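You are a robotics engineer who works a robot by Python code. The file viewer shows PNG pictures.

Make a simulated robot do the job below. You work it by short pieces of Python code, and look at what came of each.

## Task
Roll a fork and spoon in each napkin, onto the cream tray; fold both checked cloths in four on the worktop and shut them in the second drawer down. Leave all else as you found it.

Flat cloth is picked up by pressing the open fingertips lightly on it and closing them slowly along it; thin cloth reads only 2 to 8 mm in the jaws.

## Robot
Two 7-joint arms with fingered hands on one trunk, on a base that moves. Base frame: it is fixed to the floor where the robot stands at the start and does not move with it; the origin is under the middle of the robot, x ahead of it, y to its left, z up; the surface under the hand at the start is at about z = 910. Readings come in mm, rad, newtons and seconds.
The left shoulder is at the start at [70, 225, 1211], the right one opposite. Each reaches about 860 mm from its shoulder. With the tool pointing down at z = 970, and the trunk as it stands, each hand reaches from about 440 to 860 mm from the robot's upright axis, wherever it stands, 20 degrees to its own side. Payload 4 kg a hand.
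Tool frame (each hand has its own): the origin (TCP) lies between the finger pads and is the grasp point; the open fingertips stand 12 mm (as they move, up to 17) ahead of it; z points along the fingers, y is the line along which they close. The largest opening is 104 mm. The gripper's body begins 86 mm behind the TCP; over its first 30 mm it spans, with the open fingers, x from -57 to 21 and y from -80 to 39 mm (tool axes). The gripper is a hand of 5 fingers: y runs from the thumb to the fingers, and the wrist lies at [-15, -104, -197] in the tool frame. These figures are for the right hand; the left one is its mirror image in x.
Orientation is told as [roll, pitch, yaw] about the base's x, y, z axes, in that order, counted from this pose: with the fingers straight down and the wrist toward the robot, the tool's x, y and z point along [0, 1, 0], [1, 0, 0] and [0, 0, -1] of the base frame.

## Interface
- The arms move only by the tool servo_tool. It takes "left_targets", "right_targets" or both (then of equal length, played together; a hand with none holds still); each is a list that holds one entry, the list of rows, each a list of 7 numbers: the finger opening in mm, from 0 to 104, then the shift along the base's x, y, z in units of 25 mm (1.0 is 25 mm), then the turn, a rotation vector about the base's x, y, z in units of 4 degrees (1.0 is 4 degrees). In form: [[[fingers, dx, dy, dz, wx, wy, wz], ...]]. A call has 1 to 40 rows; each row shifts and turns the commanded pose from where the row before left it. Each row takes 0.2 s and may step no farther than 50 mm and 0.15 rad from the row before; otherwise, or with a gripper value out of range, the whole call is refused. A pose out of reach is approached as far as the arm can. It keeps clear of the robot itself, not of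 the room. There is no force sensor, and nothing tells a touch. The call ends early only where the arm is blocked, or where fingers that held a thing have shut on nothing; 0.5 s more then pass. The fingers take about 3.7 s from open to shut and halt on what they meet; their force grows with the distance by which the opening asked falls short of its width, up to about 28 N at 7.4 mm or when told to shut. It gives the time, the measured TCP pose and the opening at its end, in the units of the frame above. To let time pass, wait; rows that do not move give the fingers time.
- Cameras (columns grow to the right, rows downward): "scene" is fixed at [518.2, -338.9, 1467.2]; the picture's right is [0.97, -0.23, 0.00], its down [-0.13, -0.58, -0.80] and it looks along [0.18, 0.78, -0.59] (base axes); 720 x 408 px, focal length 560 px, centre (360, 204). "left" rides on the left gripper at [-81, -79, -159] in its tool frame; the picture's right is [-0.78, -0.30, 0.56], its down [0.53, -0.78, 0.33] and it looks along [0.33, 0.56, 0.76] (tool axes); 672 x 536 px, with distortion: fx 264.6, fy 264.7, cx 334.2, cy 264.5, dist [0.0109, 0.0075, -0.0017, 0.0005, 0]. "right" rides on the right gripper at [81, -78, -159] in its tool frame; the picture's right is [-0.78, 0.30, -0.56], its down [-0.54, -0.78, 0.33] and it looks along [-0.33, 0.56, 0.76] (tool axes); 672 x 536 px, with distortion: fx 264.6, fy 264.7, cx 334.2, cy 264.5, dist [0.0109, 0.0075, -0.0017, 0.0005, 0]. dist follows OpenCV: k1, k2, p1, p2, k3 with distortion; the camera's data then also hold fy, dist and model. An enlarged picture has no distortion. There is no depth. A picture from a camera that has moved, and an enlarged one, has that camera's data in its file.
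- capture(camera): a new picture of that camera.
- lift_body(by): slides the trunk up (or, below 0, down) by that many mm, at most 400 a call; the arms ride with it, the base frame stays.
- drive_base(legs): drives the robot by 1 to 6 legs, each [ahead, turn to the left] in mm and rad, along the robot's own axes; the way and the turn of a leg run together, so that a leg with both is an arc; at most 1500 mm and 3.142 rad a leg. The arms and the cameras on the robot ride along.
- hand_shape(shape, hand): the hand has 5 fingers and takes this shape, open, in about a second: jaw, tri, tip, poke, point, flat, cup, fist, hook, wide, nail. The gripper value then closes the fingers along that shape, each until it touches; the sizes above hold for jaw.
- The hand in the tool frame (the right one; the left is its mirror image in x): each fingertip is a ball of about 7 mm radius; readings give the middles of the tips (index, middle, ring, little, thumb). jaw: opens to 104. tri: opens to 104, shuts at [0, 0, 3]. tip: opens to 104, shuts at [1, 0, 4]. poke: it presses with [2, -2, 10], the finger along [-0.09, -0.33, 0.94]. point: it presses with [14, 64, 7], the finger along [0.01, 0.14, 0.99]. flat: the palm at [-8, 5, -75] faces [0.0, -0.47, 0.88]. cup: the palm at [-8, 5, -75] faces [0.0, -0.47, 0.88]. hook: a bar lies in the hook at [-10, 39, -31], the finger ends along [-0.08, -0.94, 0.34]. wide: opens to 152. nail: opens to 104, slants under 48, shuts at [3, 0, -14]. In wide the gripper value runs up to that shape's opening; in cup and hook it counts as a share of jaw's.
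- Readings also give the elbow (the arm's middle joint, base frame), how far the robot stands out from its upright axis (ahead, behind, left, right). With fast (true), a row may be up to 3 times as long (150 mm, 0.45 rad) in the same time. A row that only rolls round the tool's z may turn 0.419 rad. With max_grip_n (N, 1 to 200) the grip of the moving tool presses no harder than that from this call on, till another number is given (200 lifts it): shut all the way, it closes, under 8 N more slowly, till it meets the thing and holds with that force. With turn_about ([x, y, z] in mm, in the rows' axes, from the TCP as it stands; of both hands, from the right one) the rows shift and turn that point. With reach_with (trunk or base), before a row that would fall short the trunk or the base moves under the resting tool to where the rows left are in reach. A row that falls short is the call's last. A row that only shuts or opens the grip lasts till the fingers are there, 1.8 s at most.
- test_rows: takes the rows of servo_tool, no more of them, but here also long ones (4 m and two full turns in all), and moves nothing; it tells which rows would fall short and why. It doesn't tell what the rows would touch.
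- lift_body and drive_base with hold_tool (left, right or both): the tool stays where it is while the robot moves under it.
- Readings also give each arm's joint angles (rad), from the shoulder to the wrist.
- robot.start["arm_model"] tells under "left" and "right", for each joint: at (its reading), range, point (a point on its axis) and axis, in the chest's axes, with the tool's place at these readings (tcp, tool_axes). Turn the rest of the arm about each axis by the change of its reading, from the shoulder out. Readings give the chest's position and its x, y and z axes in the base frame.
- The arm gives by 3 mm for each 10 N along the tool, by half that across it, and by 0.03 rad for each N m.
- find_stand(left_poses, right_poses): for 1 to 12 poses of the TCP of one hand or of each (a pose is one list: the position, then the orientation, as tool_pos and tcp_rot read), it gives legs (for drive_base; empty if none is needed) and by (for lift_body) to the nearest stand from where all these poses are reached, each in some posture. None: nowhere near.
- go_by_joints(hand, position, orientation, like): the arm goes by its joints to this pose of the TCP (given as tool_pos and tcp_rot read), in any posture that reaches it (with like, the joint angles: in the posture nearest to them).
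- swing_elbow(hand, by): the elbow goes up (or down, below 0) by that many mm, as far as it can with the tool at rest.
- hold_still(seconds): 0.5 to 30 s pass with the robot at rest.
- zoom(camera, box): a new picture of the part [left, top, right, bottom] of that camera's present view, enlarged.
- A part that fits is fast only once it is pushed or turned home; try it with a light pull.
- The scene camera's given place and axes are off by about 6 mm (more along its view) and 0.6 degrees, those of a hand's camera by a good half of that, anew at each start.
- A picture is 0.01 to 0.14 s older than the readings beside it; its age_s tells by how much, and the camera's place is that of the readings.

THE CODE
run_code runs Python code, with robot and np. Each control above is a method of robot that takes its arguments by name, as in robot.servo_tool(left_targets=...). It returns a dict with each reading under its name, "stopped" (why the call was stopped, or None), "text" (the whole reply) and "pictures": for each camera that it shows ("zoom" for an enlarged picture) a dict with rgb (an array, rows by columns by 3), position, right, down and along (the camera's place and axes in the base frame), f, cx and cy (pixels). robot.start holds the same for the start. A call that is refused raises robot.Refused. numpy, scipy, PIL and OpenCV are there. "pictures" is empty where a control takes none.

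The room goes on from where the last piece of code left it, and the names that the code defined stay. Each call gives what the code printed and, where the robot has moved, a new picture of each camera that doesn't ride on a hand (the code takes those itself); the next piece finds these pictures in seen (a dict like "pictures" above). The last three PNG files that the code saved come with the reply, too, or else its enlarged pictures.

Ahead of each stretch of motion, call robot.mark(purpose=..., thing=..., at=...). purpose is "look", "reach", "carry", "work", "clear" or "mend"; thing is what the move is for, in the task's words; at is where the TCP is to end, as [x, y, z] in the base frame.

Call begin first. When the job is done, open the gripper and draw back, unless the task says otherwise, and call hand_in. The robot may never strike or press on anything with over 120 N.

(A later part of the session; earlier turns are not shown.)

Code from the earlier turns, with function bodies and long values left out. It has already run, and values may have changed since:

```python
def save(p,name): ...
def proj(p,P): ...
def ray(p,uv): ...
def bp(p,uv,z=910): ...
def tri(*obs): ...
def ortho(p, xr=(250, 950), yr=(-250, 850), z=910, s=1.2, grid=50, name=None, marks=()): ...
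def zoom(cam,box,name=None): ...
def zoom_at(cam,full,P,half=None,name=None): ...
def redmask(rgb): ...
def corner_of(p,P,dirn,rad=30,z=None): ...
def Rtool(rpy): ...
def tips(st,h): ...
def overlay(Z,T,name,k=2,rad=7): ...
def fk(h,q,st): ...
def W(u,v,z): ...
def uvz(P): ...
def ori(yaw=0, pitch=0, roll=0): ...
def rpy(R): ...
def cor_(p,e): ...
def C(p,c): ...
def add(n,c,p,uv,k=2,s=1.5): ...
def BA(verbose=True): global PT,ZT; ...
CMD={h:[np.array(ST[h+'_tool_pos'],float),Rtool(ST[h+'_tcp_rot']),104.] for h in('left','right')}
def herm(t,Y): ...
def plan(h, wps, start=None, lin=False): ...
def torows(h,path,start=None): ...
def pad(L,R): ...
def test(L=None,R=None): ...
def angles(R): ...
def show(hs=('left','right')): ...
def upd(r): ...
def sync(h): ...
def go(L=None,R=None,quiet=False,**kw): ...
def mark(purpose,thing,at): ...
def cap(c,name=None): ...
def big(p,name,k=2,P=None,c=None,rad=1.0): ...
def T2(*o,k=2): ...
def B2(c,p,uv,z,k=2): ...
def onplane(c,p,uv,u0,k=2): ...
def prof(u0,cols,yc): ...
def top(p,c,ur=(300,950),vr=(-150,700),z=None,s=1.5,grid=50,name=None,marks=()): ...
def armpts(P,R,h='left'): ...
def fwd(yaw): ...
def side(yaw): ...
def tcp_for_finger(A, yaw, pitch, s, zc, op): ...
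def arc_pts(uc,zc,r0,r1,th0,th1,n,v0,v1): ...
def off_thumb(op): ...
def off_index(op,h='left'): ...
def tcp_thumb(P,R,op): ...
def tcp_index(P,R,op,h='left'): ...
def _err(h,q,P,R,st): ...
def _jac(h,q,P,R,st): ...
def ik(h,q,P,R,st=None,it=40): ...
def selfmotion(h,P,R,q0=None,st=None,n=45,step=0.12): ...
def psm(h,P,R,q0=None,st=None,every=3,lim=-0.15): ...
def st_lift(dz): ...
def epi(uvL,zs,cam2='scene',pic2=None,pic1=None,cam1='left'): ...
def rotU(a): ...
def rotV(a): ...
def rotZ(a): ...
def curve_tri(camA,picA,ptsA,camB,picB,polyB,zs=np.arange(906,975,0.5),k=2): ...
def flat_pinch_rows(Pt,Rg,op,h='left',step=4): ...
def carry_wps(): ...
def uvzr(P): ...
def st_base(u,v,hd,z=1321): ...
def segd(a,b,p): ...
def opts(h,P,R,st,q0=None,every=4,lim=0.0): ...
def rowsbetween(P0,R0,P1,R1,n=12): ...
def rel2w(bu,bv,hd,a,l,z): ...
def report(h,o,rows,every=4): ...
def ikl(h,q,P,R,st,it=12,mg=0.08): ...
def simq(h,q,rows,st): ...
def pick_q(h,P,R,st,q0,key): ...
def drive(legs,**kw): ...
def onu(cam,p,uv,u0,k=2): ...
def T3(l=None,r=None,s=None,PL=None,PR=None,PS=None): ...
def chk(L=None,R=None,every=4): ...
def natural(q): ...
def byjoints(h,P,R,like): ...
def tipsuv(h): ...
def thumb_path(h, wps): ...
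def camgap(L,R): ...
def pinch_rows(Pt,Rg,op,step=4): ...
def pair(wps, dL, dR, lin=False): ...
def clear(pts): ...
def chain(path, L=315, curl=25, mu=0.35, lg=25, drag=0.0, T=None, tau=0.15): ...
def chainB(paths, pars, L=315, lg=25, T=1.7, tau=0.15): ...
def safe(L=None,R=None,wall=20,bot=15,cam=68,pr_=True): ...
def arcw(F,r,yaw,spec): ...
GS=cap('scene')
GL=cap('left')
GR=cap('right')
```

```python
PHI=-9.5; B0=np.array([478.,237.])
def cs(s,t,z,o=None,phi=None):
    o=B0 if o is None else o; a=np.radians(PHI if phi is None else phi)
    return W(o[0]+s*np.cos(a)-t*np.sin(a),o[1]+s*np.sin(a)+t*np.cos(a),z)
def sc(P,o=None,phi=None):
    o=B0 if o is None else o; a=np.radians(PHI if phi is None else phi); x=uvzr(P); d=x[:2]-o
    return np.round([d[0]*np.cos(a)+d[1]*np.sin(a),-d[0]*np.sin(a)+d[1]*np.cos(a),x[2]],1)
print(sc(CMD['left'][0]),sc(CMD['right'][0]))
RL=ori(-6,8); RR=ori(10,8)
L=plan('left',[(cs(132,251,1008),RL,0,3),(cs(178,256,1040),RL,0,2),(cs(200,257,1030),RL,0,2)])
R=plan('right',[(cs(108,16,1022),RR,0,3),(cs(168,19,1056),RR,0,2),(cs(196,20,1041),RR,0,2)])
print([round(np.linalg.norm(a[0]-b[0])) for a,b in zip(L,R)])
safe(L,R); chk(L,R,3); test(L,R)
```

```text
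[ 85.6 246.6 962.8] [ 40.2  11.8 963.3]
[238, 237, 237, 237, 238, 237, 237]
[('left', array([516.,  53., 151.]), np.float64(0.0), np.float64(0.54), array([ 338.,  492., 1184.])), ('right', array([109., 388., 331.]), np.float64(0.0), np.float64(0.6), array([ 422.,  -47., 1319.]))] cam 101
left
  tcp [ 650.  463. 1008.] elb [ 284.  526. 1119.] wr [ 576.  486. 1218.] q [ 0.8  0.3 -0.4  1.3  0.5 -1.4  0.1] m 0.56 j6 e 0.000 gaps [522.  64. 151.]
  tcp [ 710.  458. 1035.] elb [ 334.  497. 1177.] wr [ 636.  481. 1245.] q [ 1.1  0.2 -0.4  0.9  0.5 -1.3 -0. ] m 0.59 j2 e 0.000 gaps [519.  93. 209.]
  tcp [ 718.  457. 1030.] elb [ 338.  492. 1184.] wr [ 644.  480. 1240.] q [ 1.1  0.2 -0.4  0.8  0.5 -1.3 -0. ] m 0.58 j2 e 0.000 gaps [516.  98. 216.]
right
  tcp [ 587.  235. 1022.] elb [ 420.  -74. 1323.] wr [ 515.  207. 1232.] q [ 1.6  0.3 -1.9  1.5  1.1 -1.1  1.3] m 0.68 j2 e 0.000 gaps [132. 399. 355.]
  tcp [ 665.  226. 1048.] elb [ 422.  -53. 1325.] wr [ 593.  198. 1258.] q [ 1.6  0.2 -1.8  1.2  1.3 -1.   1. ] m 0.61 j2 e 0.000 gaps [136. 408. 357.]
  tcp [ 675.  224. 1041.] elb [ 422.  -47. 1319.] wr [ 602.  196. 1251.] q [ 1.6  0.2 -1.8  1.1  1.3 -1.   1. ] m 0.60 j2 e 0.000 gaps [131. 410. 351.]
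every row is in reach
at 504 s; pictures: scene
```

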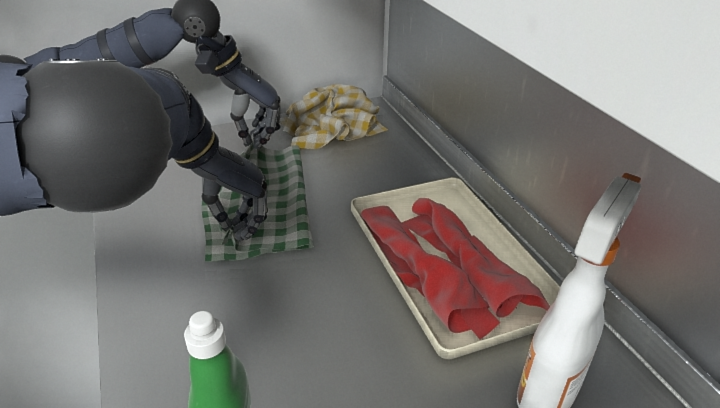

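```python
mark('mend','green checked cloth',L[-1][0])
go(L,R)
GS=cap('scene');GL=cap('left');GR=cap('right')
zoom('scene',(170,70,370,280),'s.png')
top(GL,'left',(430,780),(170,560),z=913,s=3,grid=50,name='a.png')
top(GR,'right',(430,780),(170,560),z=913,s=3,grid=50,name='b.png')
```

```text
left uvz [ 716.2  456.  1030.8] ypr [-5.9  7.9  0. ] gap 6.0 | err [-1.5 -1.4  0.8] [ 0.  -0.1  0.1] | elbow uvz [ 336.3  491.7 1184. ] q [1.07, 0.18, -0.4, 0.82, 0.46, -1.3, -0.03]
right uvz [ 675.5  224.3 1041.4] ypr [10.4  7.9 -0.3] gap 9.2 | err [ 0.9 -0.1  0.4] [-0.2 -0.2  0.4] | elbow uvz [ 421.4  -47.2 1315. ] q [1.55, 0.2, -1.8, 1.11, 1.23, -1.04, 0.97]
clock 506.1 base [-24.3, 180.7, 0.223] chest z 1325.8
at 506 s; pictures: scene, s.png, a.png, b.png
```

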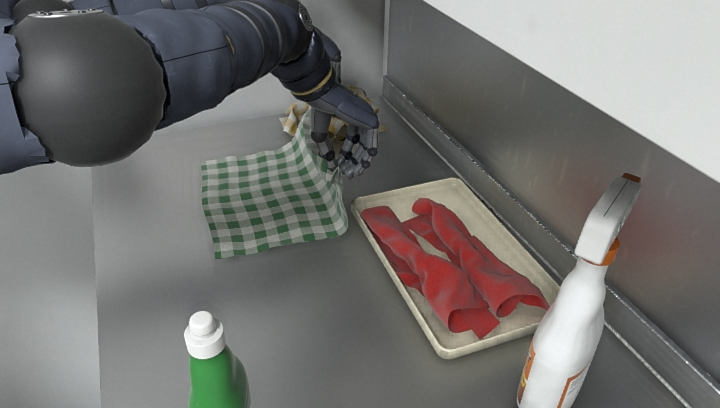

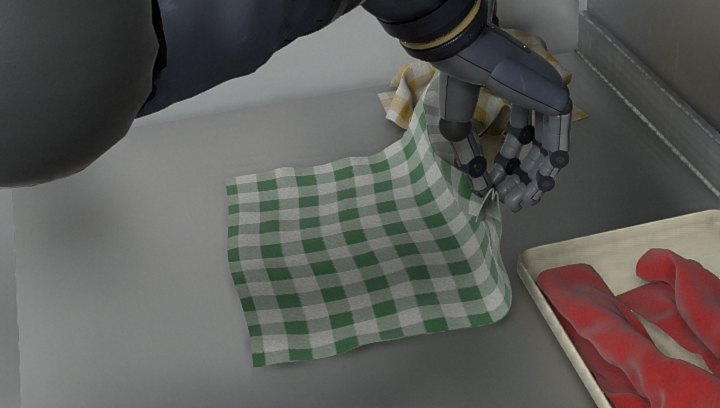

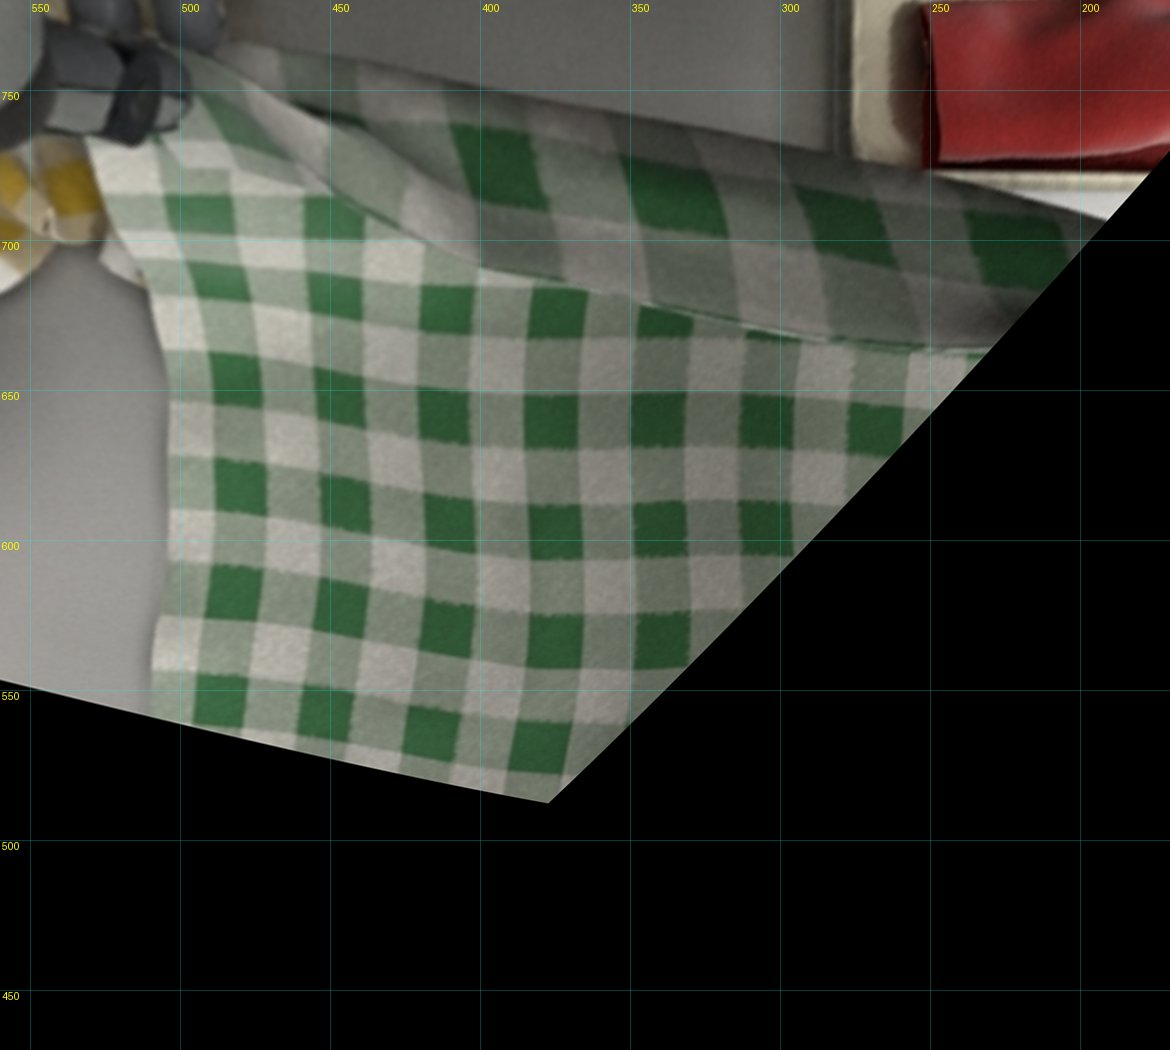

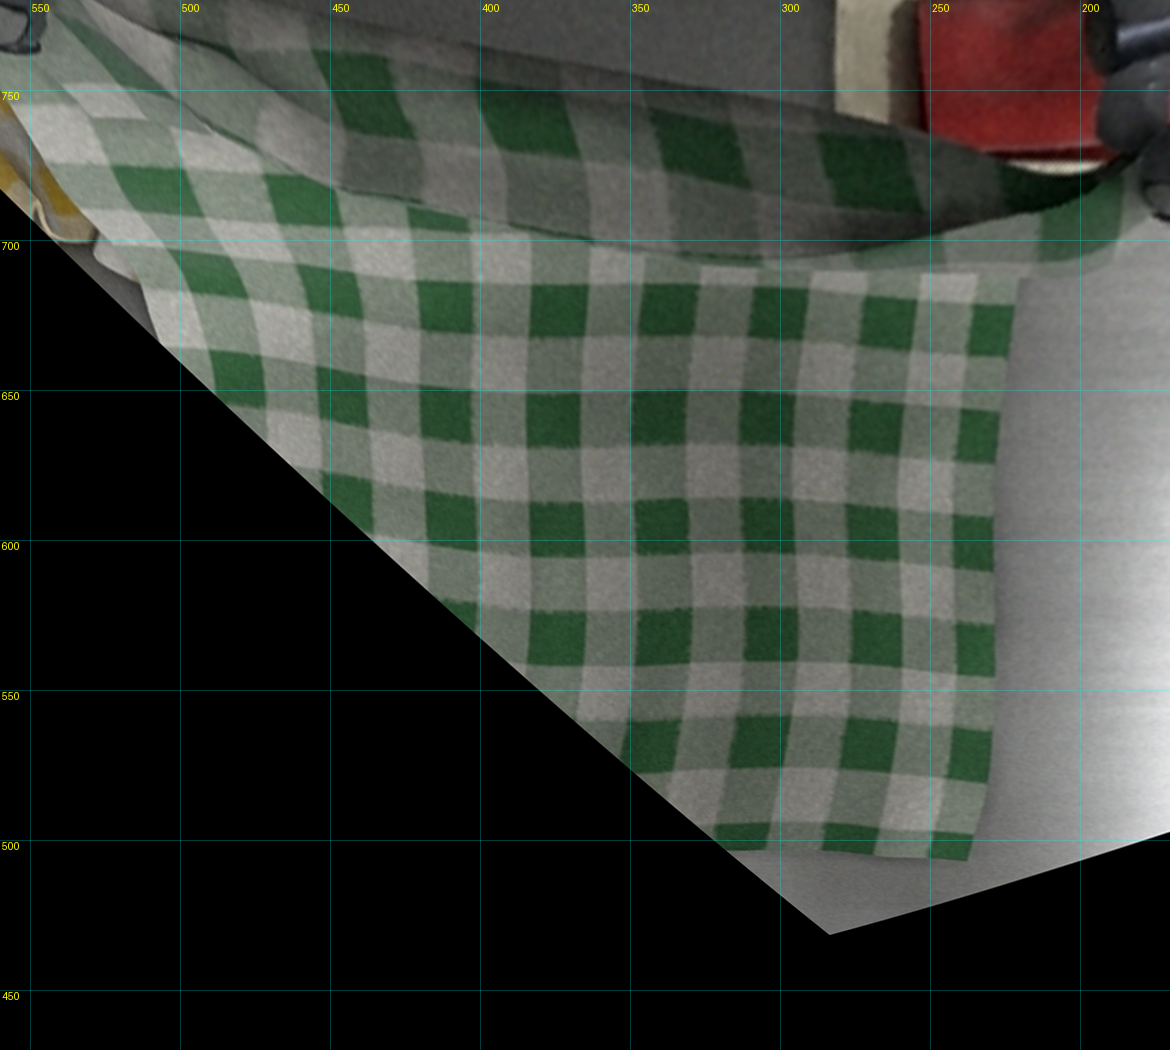

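```python
PHI=-4.0; B0=np.array([493.,235.])
print(sc(CMD['left'][0]),sc(CMD['right'][0]))
RL=ori(-3,12); RR=ori(12,12)
L=plan('left',[(cs(172,252,1026),RL,0,2),(cs(136,256,991),RL,0,2),(cs(100,256,958),RL,0,2)])
R=plan('right',[(cs(164,15,1029),RR,0,2),(cs(128,19,993),RR,0,2),(cs(92,19,959),RR,0,2)])
print([round(np.linalg.norm(a[0]-b[0])) for a,b in zip(L,R)])
safe(L,R)
mark('work','green checked cloth',L[-1][0])
go(L,R)
GS=cap('scene');GL=cap('left');GR=cap('right')
zoom('scene',(190,110,360,280),'s.png')
top(GL,'left',(450,760),(190,560),z=913,s=3,grid=50,name='a.png')
top(GR,'right',(450,760),(190,560),z=913,s=3,grid=50,name='b.png')
```

```text
[ 208.6  237.6 1030. ] [ 181.9    2.1 1041. ]
[237, 237, 237, 237, 237, 237]
[('left', array([521.,  52., 159.]), np.float64(0.0), np.float64(0.55), array([ 251.,  538., 1097.])), ('right', array([ 96., 386., 313.]), np.float64(0.0), np.float64(0.56), array([ 419.,  -49., 1281.]))] cam 94
left uvz [608.3 482.4 958.7] ypr [-3.  11.9  0.2] gap 6.0 | err [-2.4 -1.   0.7] [ 0.2 -0.1 -0.1] | elbow uvz [ 249.4  538.  1093. ] q [0.69, 0.34, -0.36, 1.33, 0.46, -1.45, 0.1]
right uvz [586.3 247.2 959.1] ypr [12.3 11.6 -0.1] gap 9.2 | err [ 0.2 -0.4  0.1] [ 0.  -0.4  0.3] | elbow uvz [ 418.9  -50.9 1281. ] q [1.46, 0.21, -1.88, 1.34, 1.09, -1.03, 1.24]
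clock 508.0 base [-24.3, 180.7, 0.223] chest z 1323.0
at 508 s; pictures: scene, s.png, a.png, b.png
```

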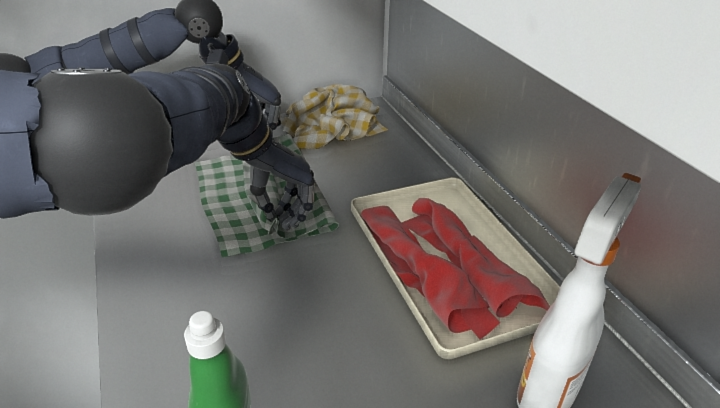

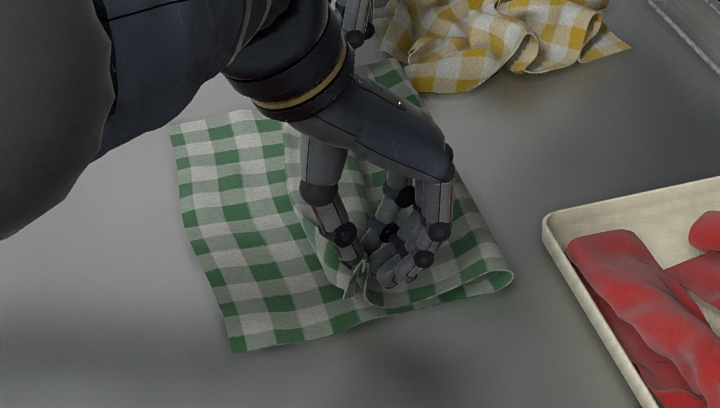

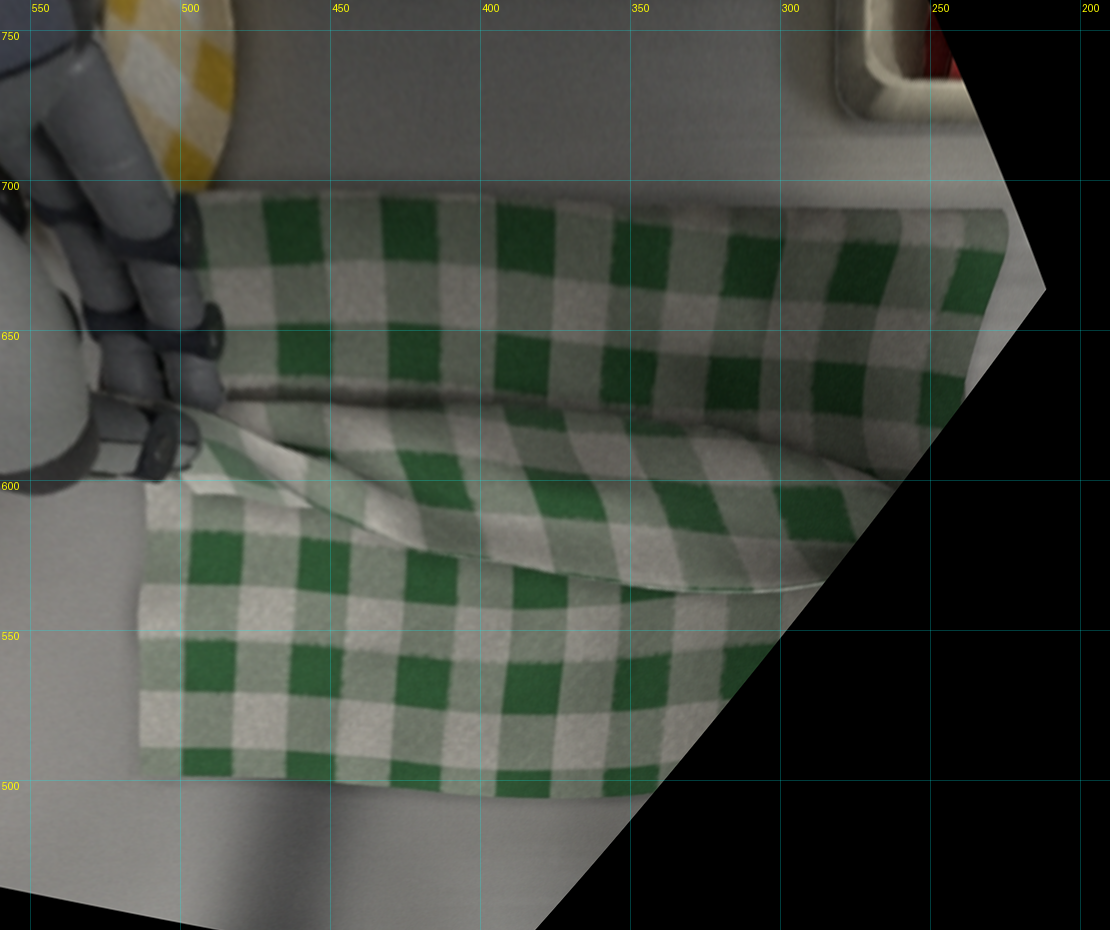

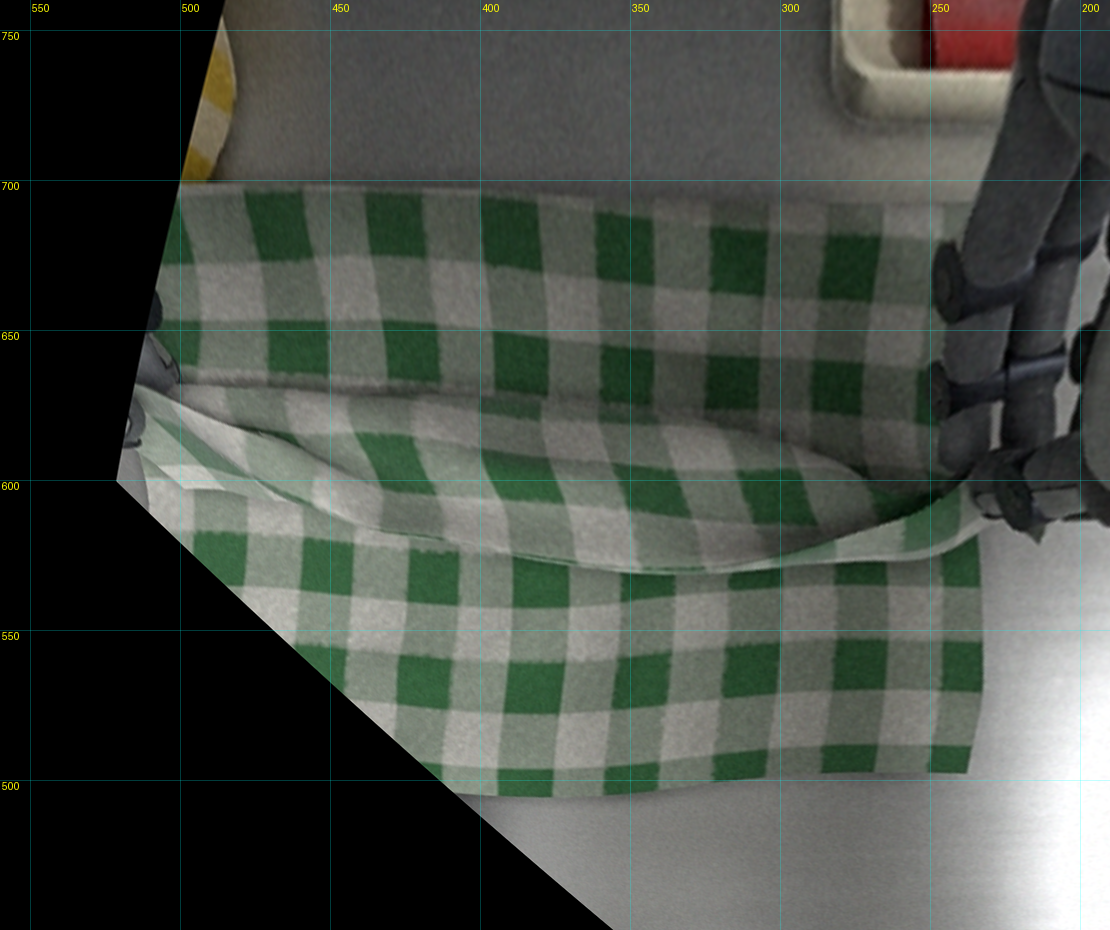

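```python
RL=ori(-2,31); RR=ori(12,31)
L=plan('left',[(W(582,489,945),RL,0,4)])
R=plan('right',[(W(567,251,943),RR,0,4)])
print([round(np.linalg.norm(a[0]-b[0])) for a,b in zip(L,R)])
safe(L,R); test(L,R)
```

```text
[237, 238, 238, 238]
[('left', array([527.,  54., 151.]), np.float64(0.0), np.float64(0.34), array([ 288.,  524., 1124.])), ('right', array([ 93., 367., 291.]), np.float64(0.0), np.float64(0.47), array([ 415.,   -6., 1259.]))] cam 80
every row is in reach
at 508 s; pictures: scene
```

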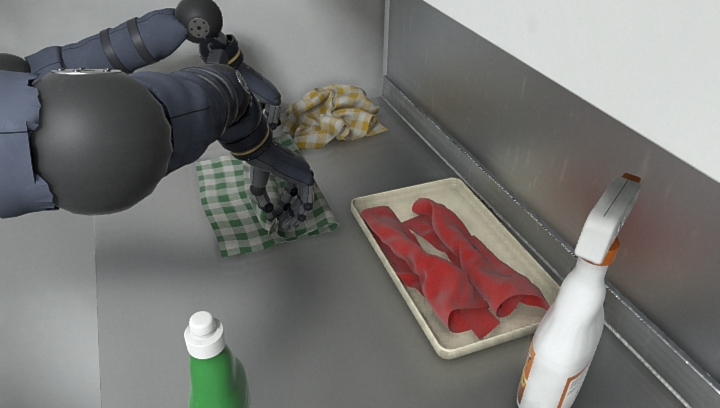

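```python
go(L,R)
GS=cap('scene');GL=cap('left');GR=cap('right')
zoom('scene',(190,130,350,270),'s.png')
top(GL,'left',(450,760),(190,560),z=915,s=3,grid=50,name='a.png')
top(GR,'right',(450,760),(190,560),z=915,s=3,grid=50,name='b.png')
```

```text
left uvz [580.3 487.3 946. ] ypr [-2.2 30.9 -0. ] gap 6.0 | err [-1.7 -1.7  1. ] [ 0.  -0.1 -0.2] | elbow uvz [ 286.   524.3 1122. ] q [0.83, 0.29, -0.41, 1.06, 0.5, -1.67, 0.06]
right uvz [567.6 250.6 943.1] ypr [12.2 30.8  0.1] gap 9.2 | err [ 0.6 -0.4  0.1] [ 0.2 -0.1  0.2] | elbow uvz [ 414.4   -7.  1256. ] q [1.38, 0.07, -1.78, 0.99, 1.45, -1.2, 0.85]
clock 509.4 base [-24.3, 180.7, 0.223] chest z 1323.0
at 510 s; pictures: scene, s.png, a.png, b.png
```

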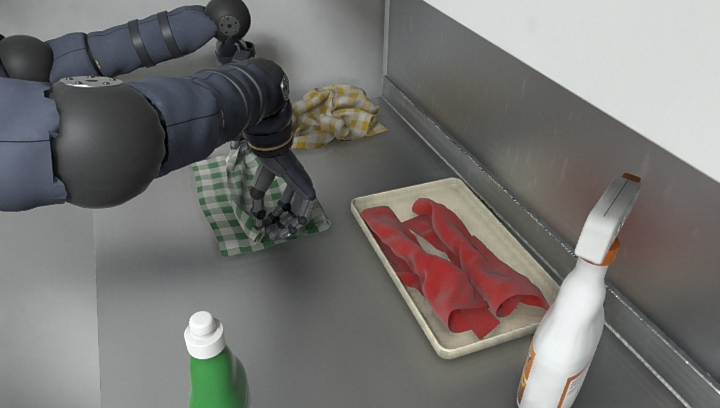

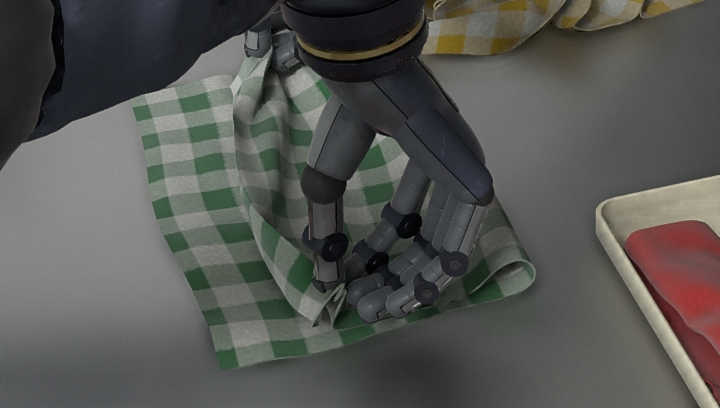

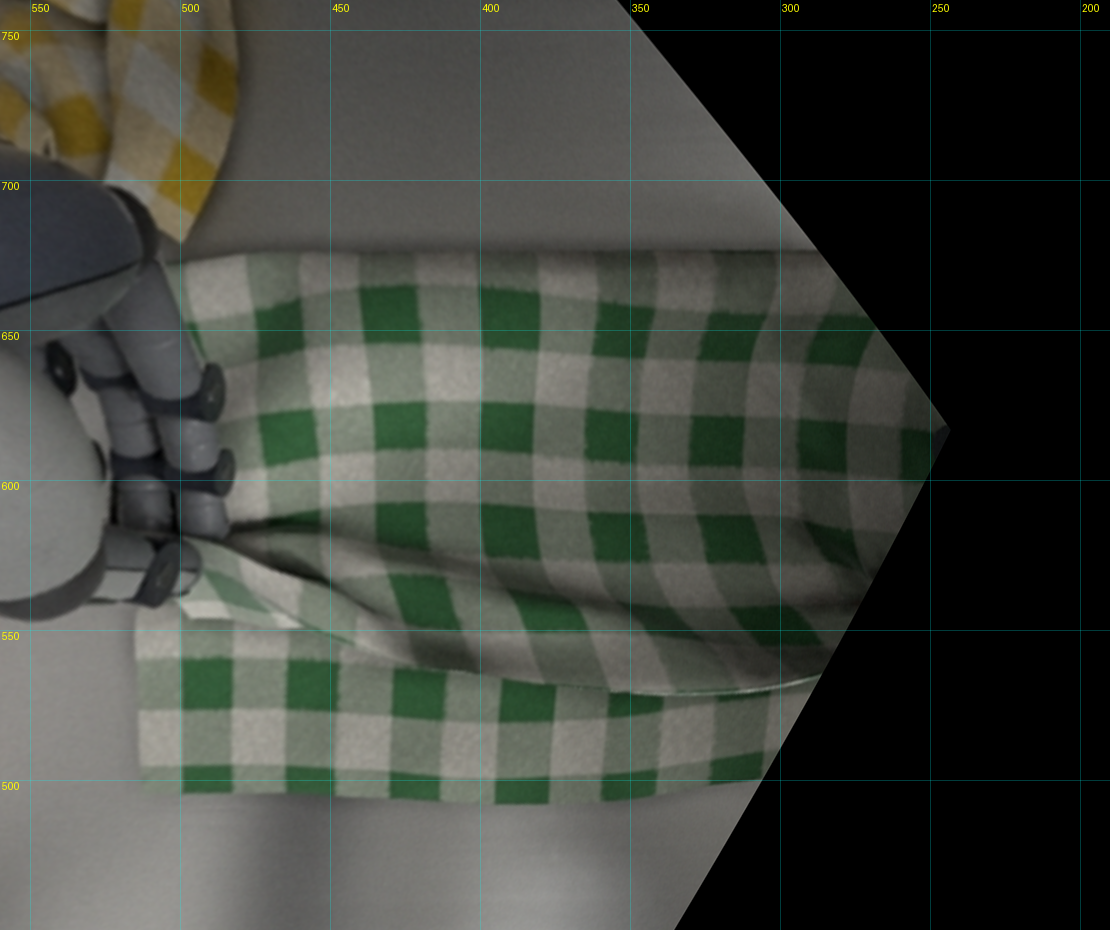

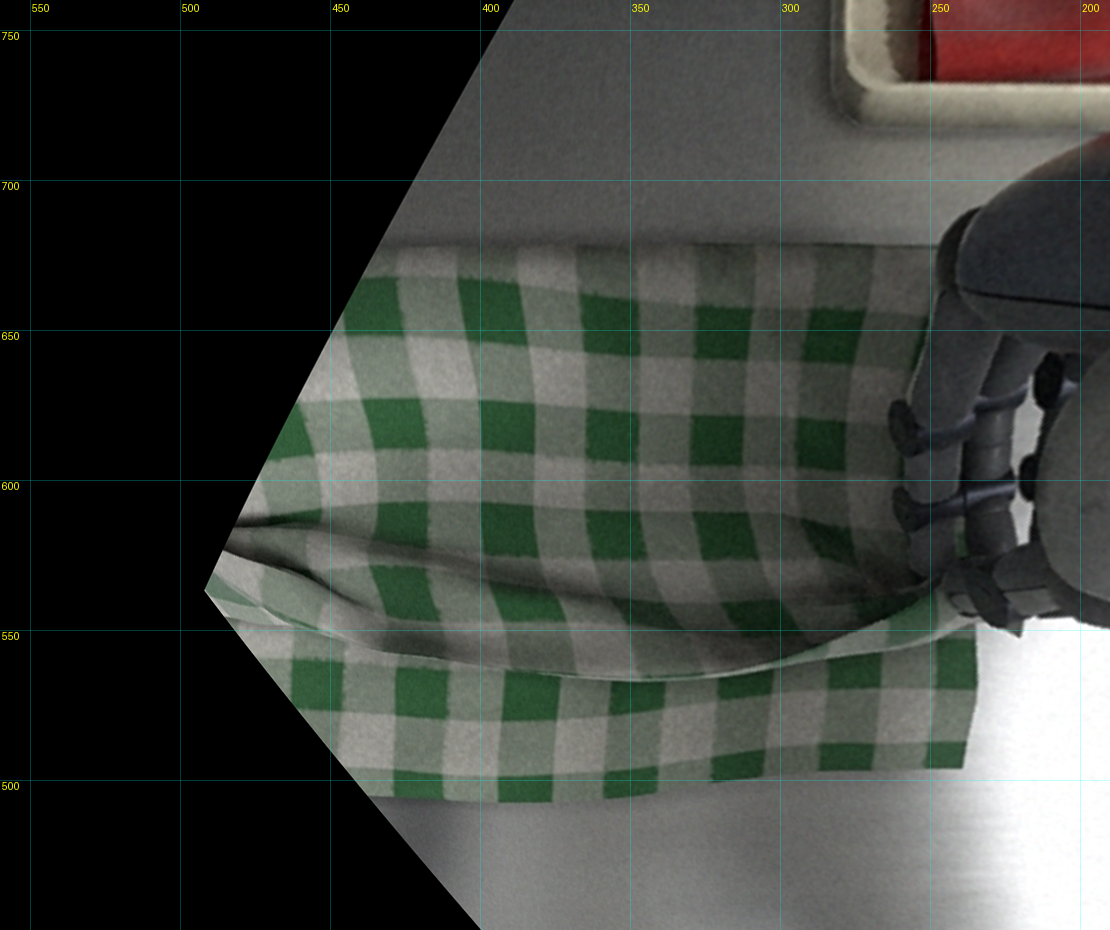

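```python
RL=ori(-2,28); RR=ori(12,28)
L=plan('left',[(W(586,489,930),RL,0,3)])
R=plan('right',[(W(573,251,930),RR,0,3)])
safe(L,R); go(L,R)
GS=cap('scene');GL=cap('left');GR=cap('right')
zoom('scene',(190,130,350,270),'s.png')
big(GL,'l.png',2);big(GR,'r.png',2)
```

```text
[('left', array([525.,  65., 147.]), np.float64(0.0), np.float64(0.36), array([ 279.,  525., 1115.])), ('right', array([ 86., 368., 283.]), np.float64(0.0), np.float64(0.47), array([ 413.,   -9., 1251.]))] cam 80
left uvz [584.2 487.8 930.8] ypr [-2.  27.9  0.3] gap 6.0 | err [-1.8 -1.2  0.8] [ 0.3 -0.1 -0.1] | elbow uvz [ 276.9  524.4 1116. ] q [0.79, 0.29, -0.41, 1.07, 0.48, -1.59, 0.06]
right uvz [573.3 250.8 929.5] ypr [12.1 27.9 -0.2] gap 9.2 | err [ 0.3 -0.2 -0.5] [-0.1 -0.1  0.2] | elbow uvz [ 413.4   -6.9 1255. ] q [1.36, 0.07, -1.82, 0.99, 1.41, -1.14, 0.88]
clock 510.6 base [-24.3, 180.7, 0.223] chest z 1326.7
at 511 s; pictures: scene, s.png, l.png, r.png
```

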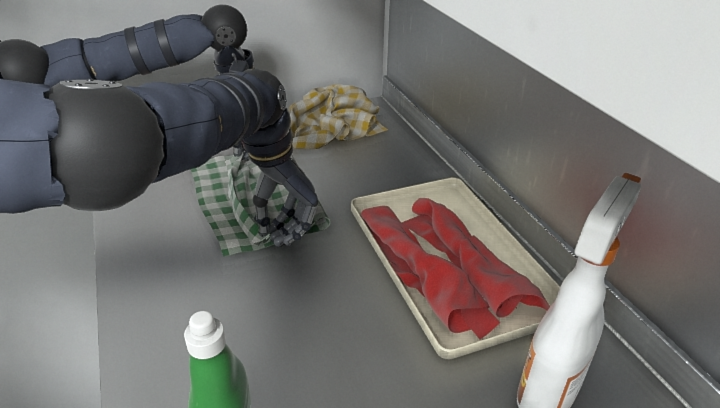

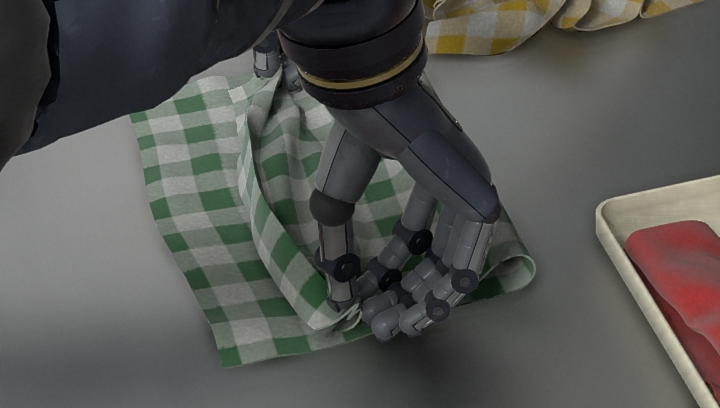

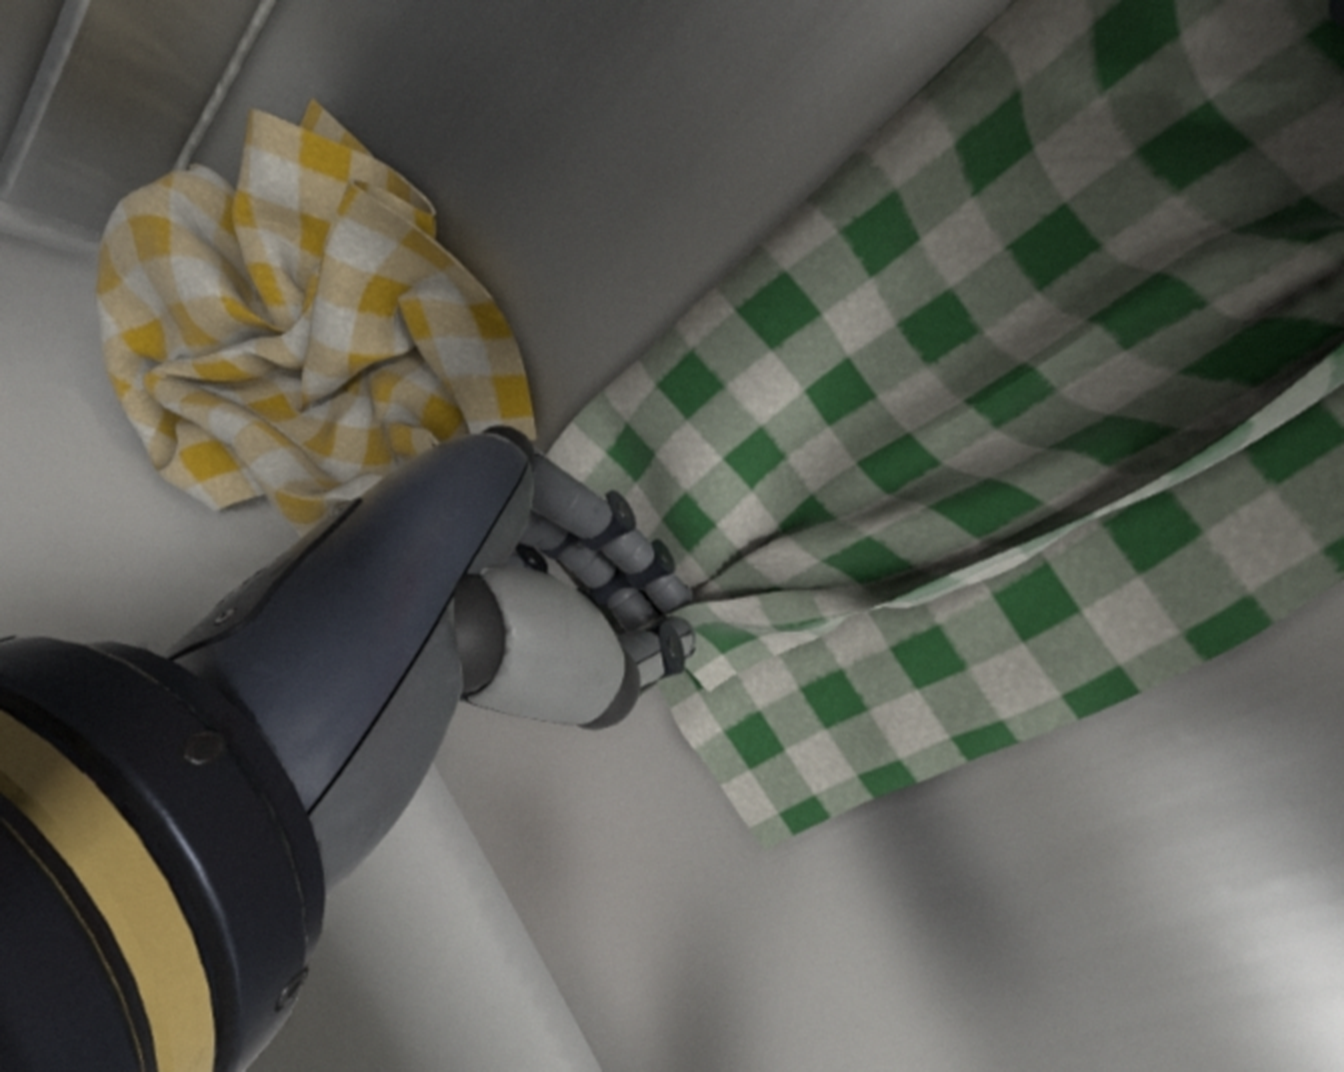

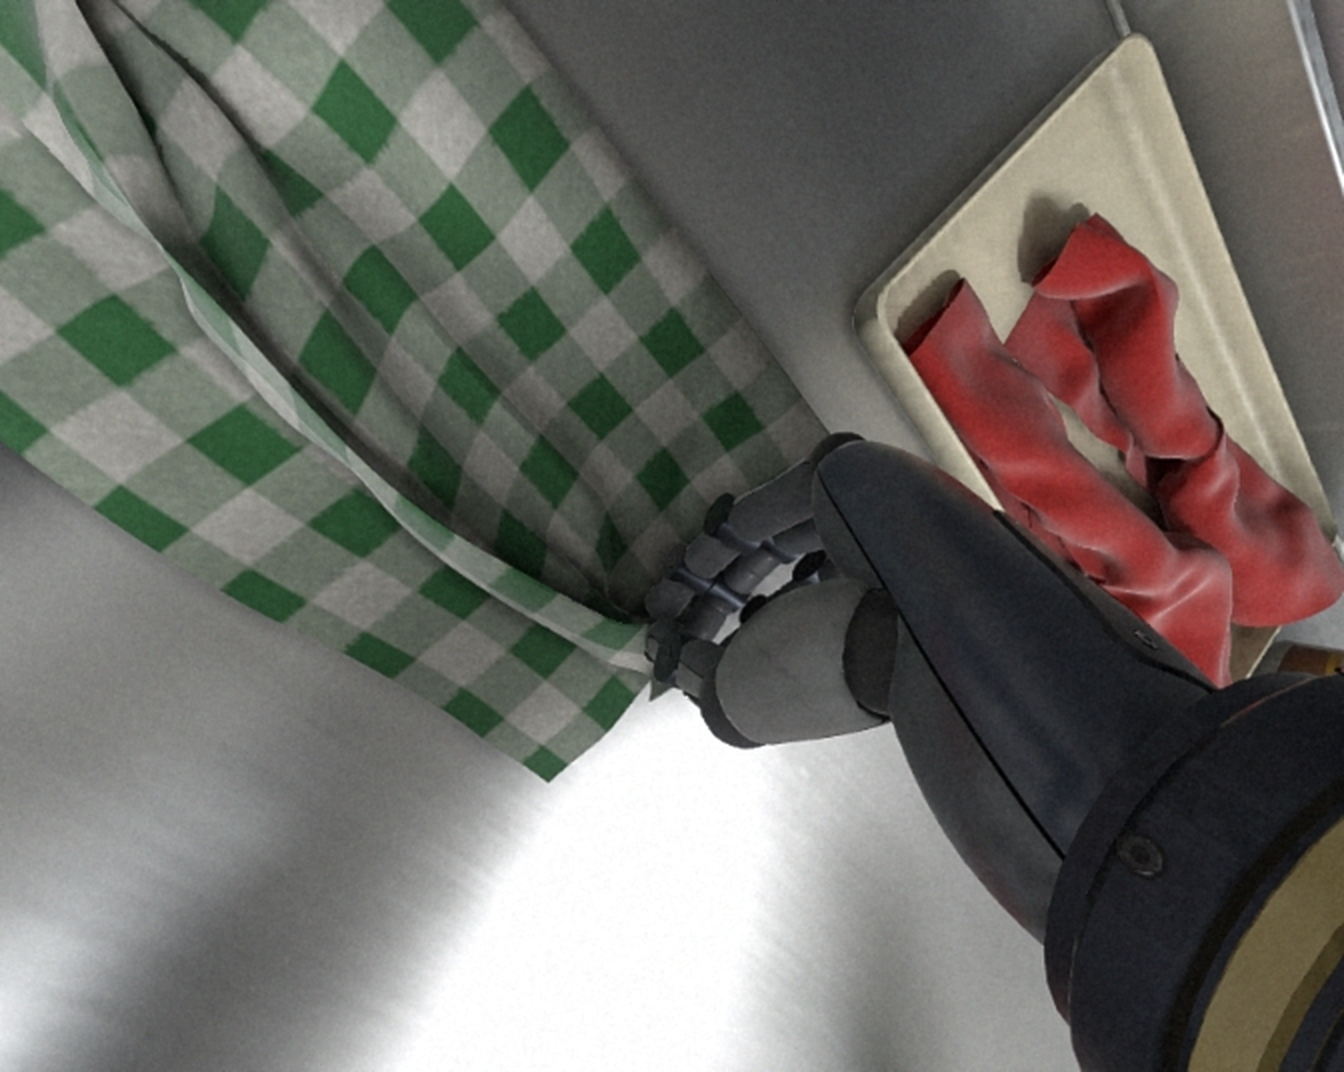

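```python
def index_path(h,wps):
    P,R,g=CMD[h]; g0=max(g,6); T=P+R@off_index(g0,h)
    rows=plan(h,wps,start=(T,R,g0))
    return [(tcp_index(t,r,o,h),r,o) for t,r,o in rows]
rows={}
for h,yw in (('left',-2),('right',6)):
    P,R,g=CMD[h]; T=uvzr(P+R@off_index(6,h)); print(h,np.round(T,1),tipsuv(h))
    rows[h]=index_path(h,[(W(T[0]-3,T[1],921.8),ori(yw,1),14,4),(W(T[0]-5,T[1],921.0),ori(yw,-0.5),36,4),(W(T[0]-5,T[1],921.0),ori(yw,-0.5),60,4)])
    print([ (np.round(uvzr(p+r@off_thumb(o)),1).tolist()) for p,r,o in rows[h]])
safe(rows['left'],rows['right'])
```

```text
left [592.7 482.8 921.7] [[590.5 481.6 923.3]
 [591.4 498.  924.4]
 [588.6 515.7 928.8]
 [596.1 529.3 939.4]
 [578.  487.2 931.9]]
[[573.2, 489.4, 931.5], [569.2, 489.5, 928.8], [564.9, 489.7, 925.4], [560.9, 489.8, 923.4], [556.3, 489.9, 923.0], [550.0, 490.1, 922.4], [543.2, 490.3, 921.9], [536.9, 490.5, 921.7], [530.0, 490.8, 921.6], [522.1, 491.1, 921.5], [515.6, 491.3, 921.5], [512.9, 491.4, 921.4]]
right [578.5 258.3 921.7] [[578.9 257.6 922.5]
 [582.4 241.5 923.9]
 [583.6 226.3 925.9]
 [594.7 211.6 936.2]
 [569.7 251.2 931.1]]
[[560.3, 248.7, 931.5], [556.1, 248.9, 928.9], [551.4, 249.2, 925.5], [547.3, 249.3, 923.4], [542.7, 248.9, 923.0], [536.4, 248.3, 922.4], [529.7, 247.6, 921.9], [523.4, 247.0, 921.7], [516.5, 246.3, 921.6], [508.6, 245.5, 921.5], [502.2, 244.8, 921.5], [499.5, 244.5, 921.4]]
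[('left', array([519.,  27., 999.]), np.float64(0.0), np.float64(0.46), array([ 148.,  563., 1049.])), ('right', array([ 85., 372., 292.]), np.float64(0.0), np.float64(0.51), array([ 416.,  -50., 1269.]))] cam 83
at 511 s; pictures: none, as the robot has not moved
```

```python
mark('work','green checked cloth',rows['left'][-1][0])
go(rows['left'],rows['right'])
GS=cap('scene');GL=cap('left');GR=cap('right')
zoom('scene',(170,130,350,280),'s.png')
top(GL,'left',(450,760),(190,560),z=915,s=3,grid=50,name='a.png')
top(GR,'right',(450,760),(190,560),z=915,s=3,grid=50,name='b.png')
```

```text
Traceback (most recent call last):
  File "code220", line 2, in <module>
    go(rows['left'],rows['right'])
    ~~^^^^^^^^^^^^^^^^^^^^^^^^^^^^
  File "code9", line 49, in go
    assert kw.get('fast') or (m<=49.9 and w<=8.55),(h,m,w)
           ^^^^^^^^^^^^^^^^^^^^^^^^^^^^^^^^^^^^^^^
AssertionError: ('left', np.float64(3.945652173913019), np.float64(9.236842105263161))
at 511 s; pictures: none, as the robot has not moved
```

```python
for h,yw in (('left',-2),('right',6)):
    P,R,g=CMD[h]; T=uvzr(P+R@off_index(6,h))
    rows[h]=index_path(h,[(W(T[0]-3,T[1],921.8),ori(yw,1),14,5),(W(T[0]-5,T[1],921.0),ori(yw,-0.5),36,4),(W(T[0]-5,T[1],921.0),ori(yw,-0.5),60,4)])
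safe(rows['left'],rows['right'])
go(rows['left'],rows['right'])
GS=cap('scene');GL=cap('left');GR=cap('right')
zoom('scene',(170,130,350,280),'s.png')
top(GL,'left',(450,760),(190,560),z=915,s=3,grid=50,name='a.png')
top(GR,'right',(450,760),(190,560),z=915,s=3,grid=50,name='b.png')
```

```text
[('left', array([519.,  27., 999.]), np.float64(0.0), np.float64(0.44), array([ 148.,  563., 1049.])), ('right', array([ 83., 371., 290.]), np.float64(0.0), np.float64(0.5), array([ 416.,  -51., 1267.]))] cam 82
left uvz [549.1 488.5 925.1] ypr [-2.1 -0.4  0. ] gap 58.4 | err [-1.8 -1.5  0.3] [-0.   0.1 -0.1] | elbow uvz [ 147.6  561.9 1047. ] q [0.32, 0.45, -0.28, 1.69, 0.41, -1.23, 0.18]
right uvz [538.5 248.8 924.8] ypr [ 6.3 -0.7 -0.1] gap 59.6 | err [1.2 0.3 0. ] [-0.1 -0.2  0.3] | elbow uvz [ 415.4  -54.5 1261. ] q [1.4, 0.21, -2.0, 1.61, 0.64, -1.15, 1.78]
clock 513.6 base [-24.3, 180.7, 0.223] chest z 1325.2
at 514 s; pictures: scene, s.png, a.png, b.png
```

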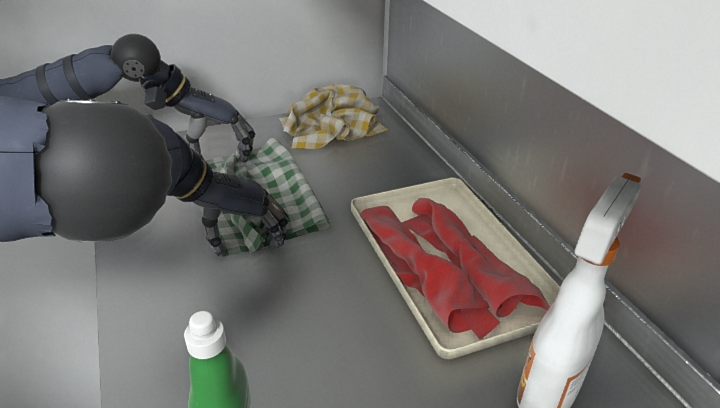

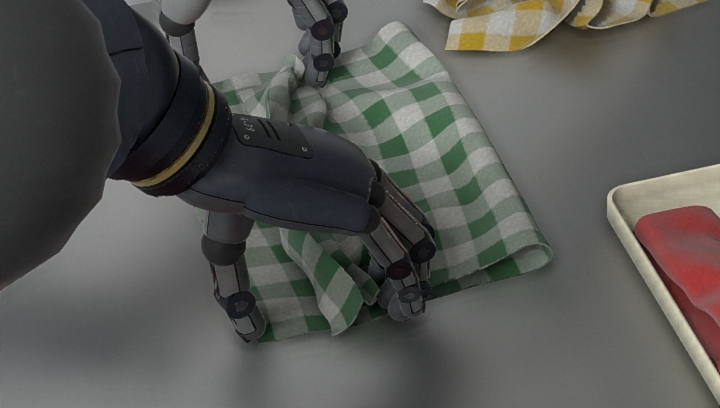

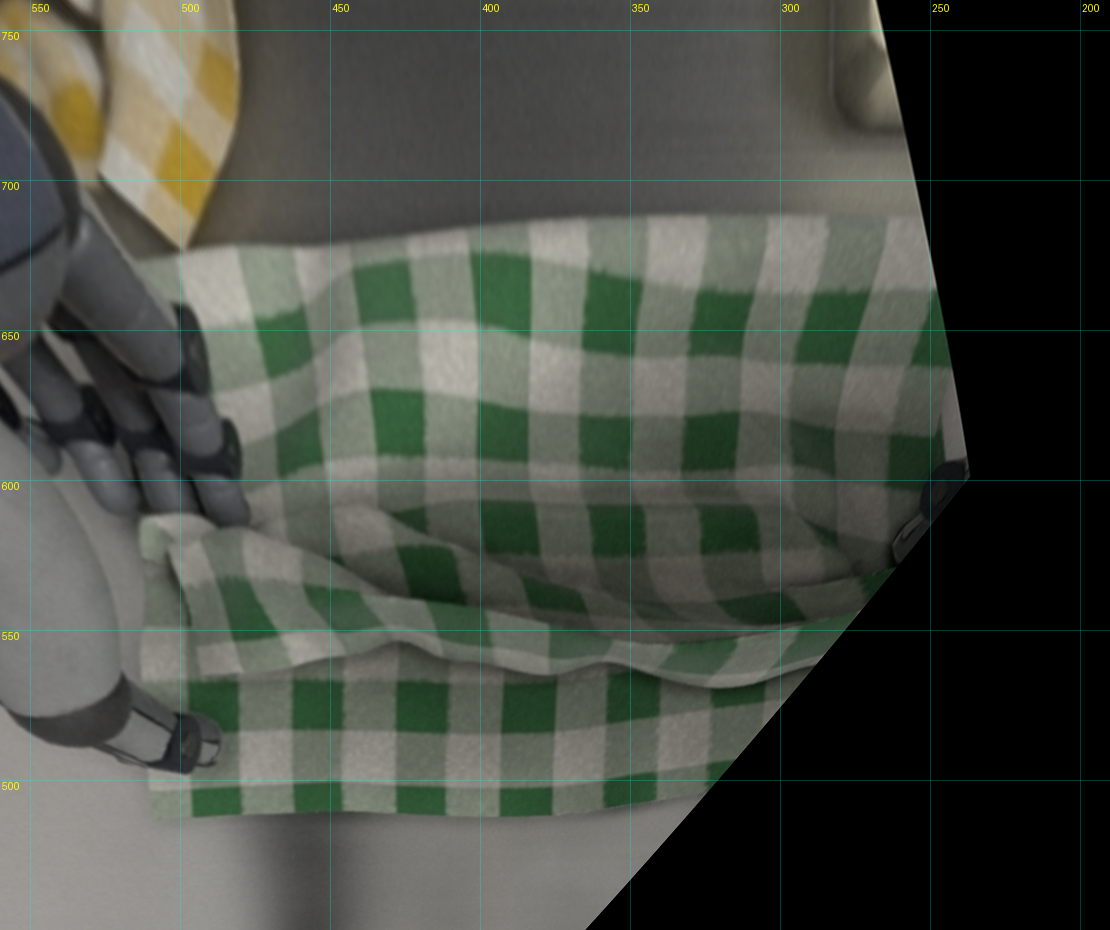

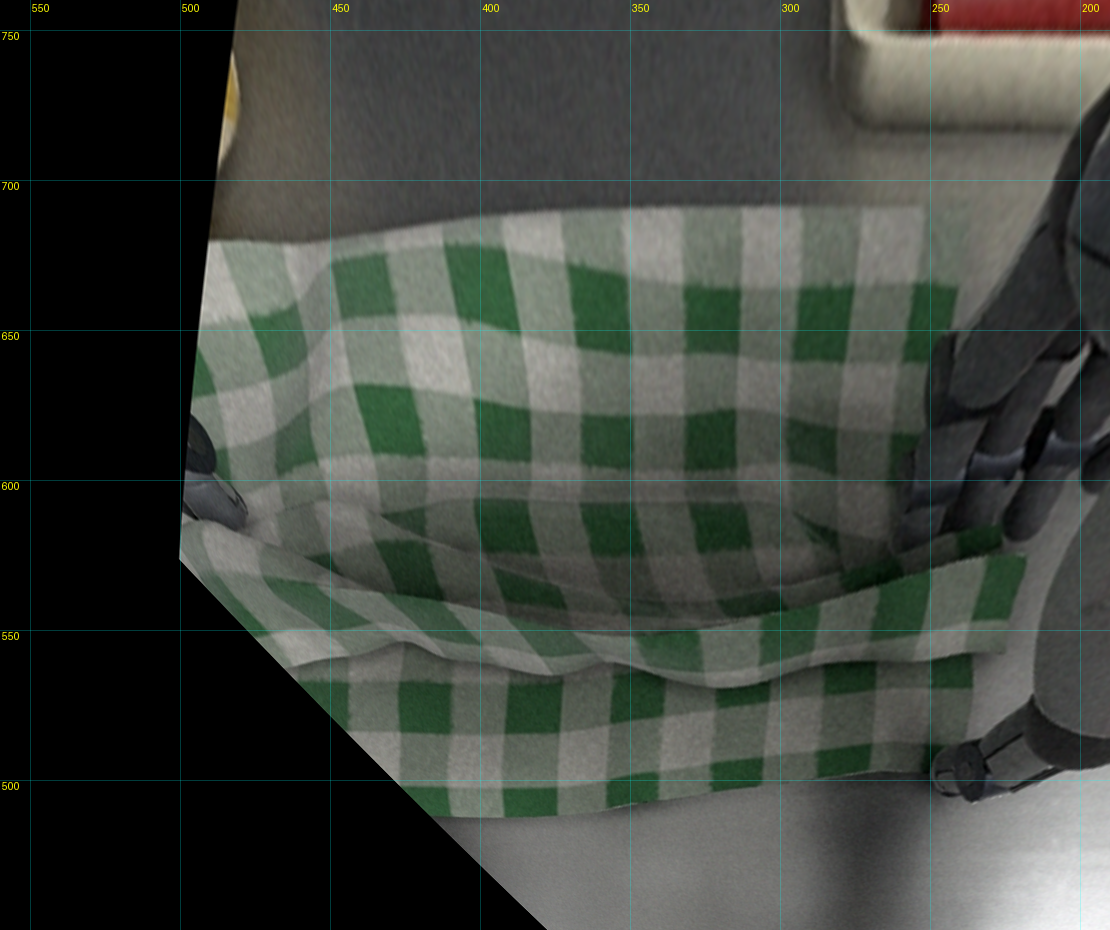

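```python
zl=zoom('left',(270,240,450,400),'l.png'); zr=zoom('right',(220,230,400,400),'r.png'); zs=zoom('scene',(200,180,300,270),'s.png')
print(tipsuv('left'),tipsuv('right'))
```

```text
[[585.8 480.8 921. ]
 [586.1 497.4 921.5]
 [588.4 515.  925.8]
 [589.3 528.3 936.8]
 [510.6 491.4 922.1]] [[574.7 259.3 921.7]
 [577.3 241.9 921.1]
 [578.2 225.6 925.4]
 [581.1 210.3 936.9]
 [500.3 244.6 920.5]]
at 514 s; pictures: l.png, r.png, s.png
```

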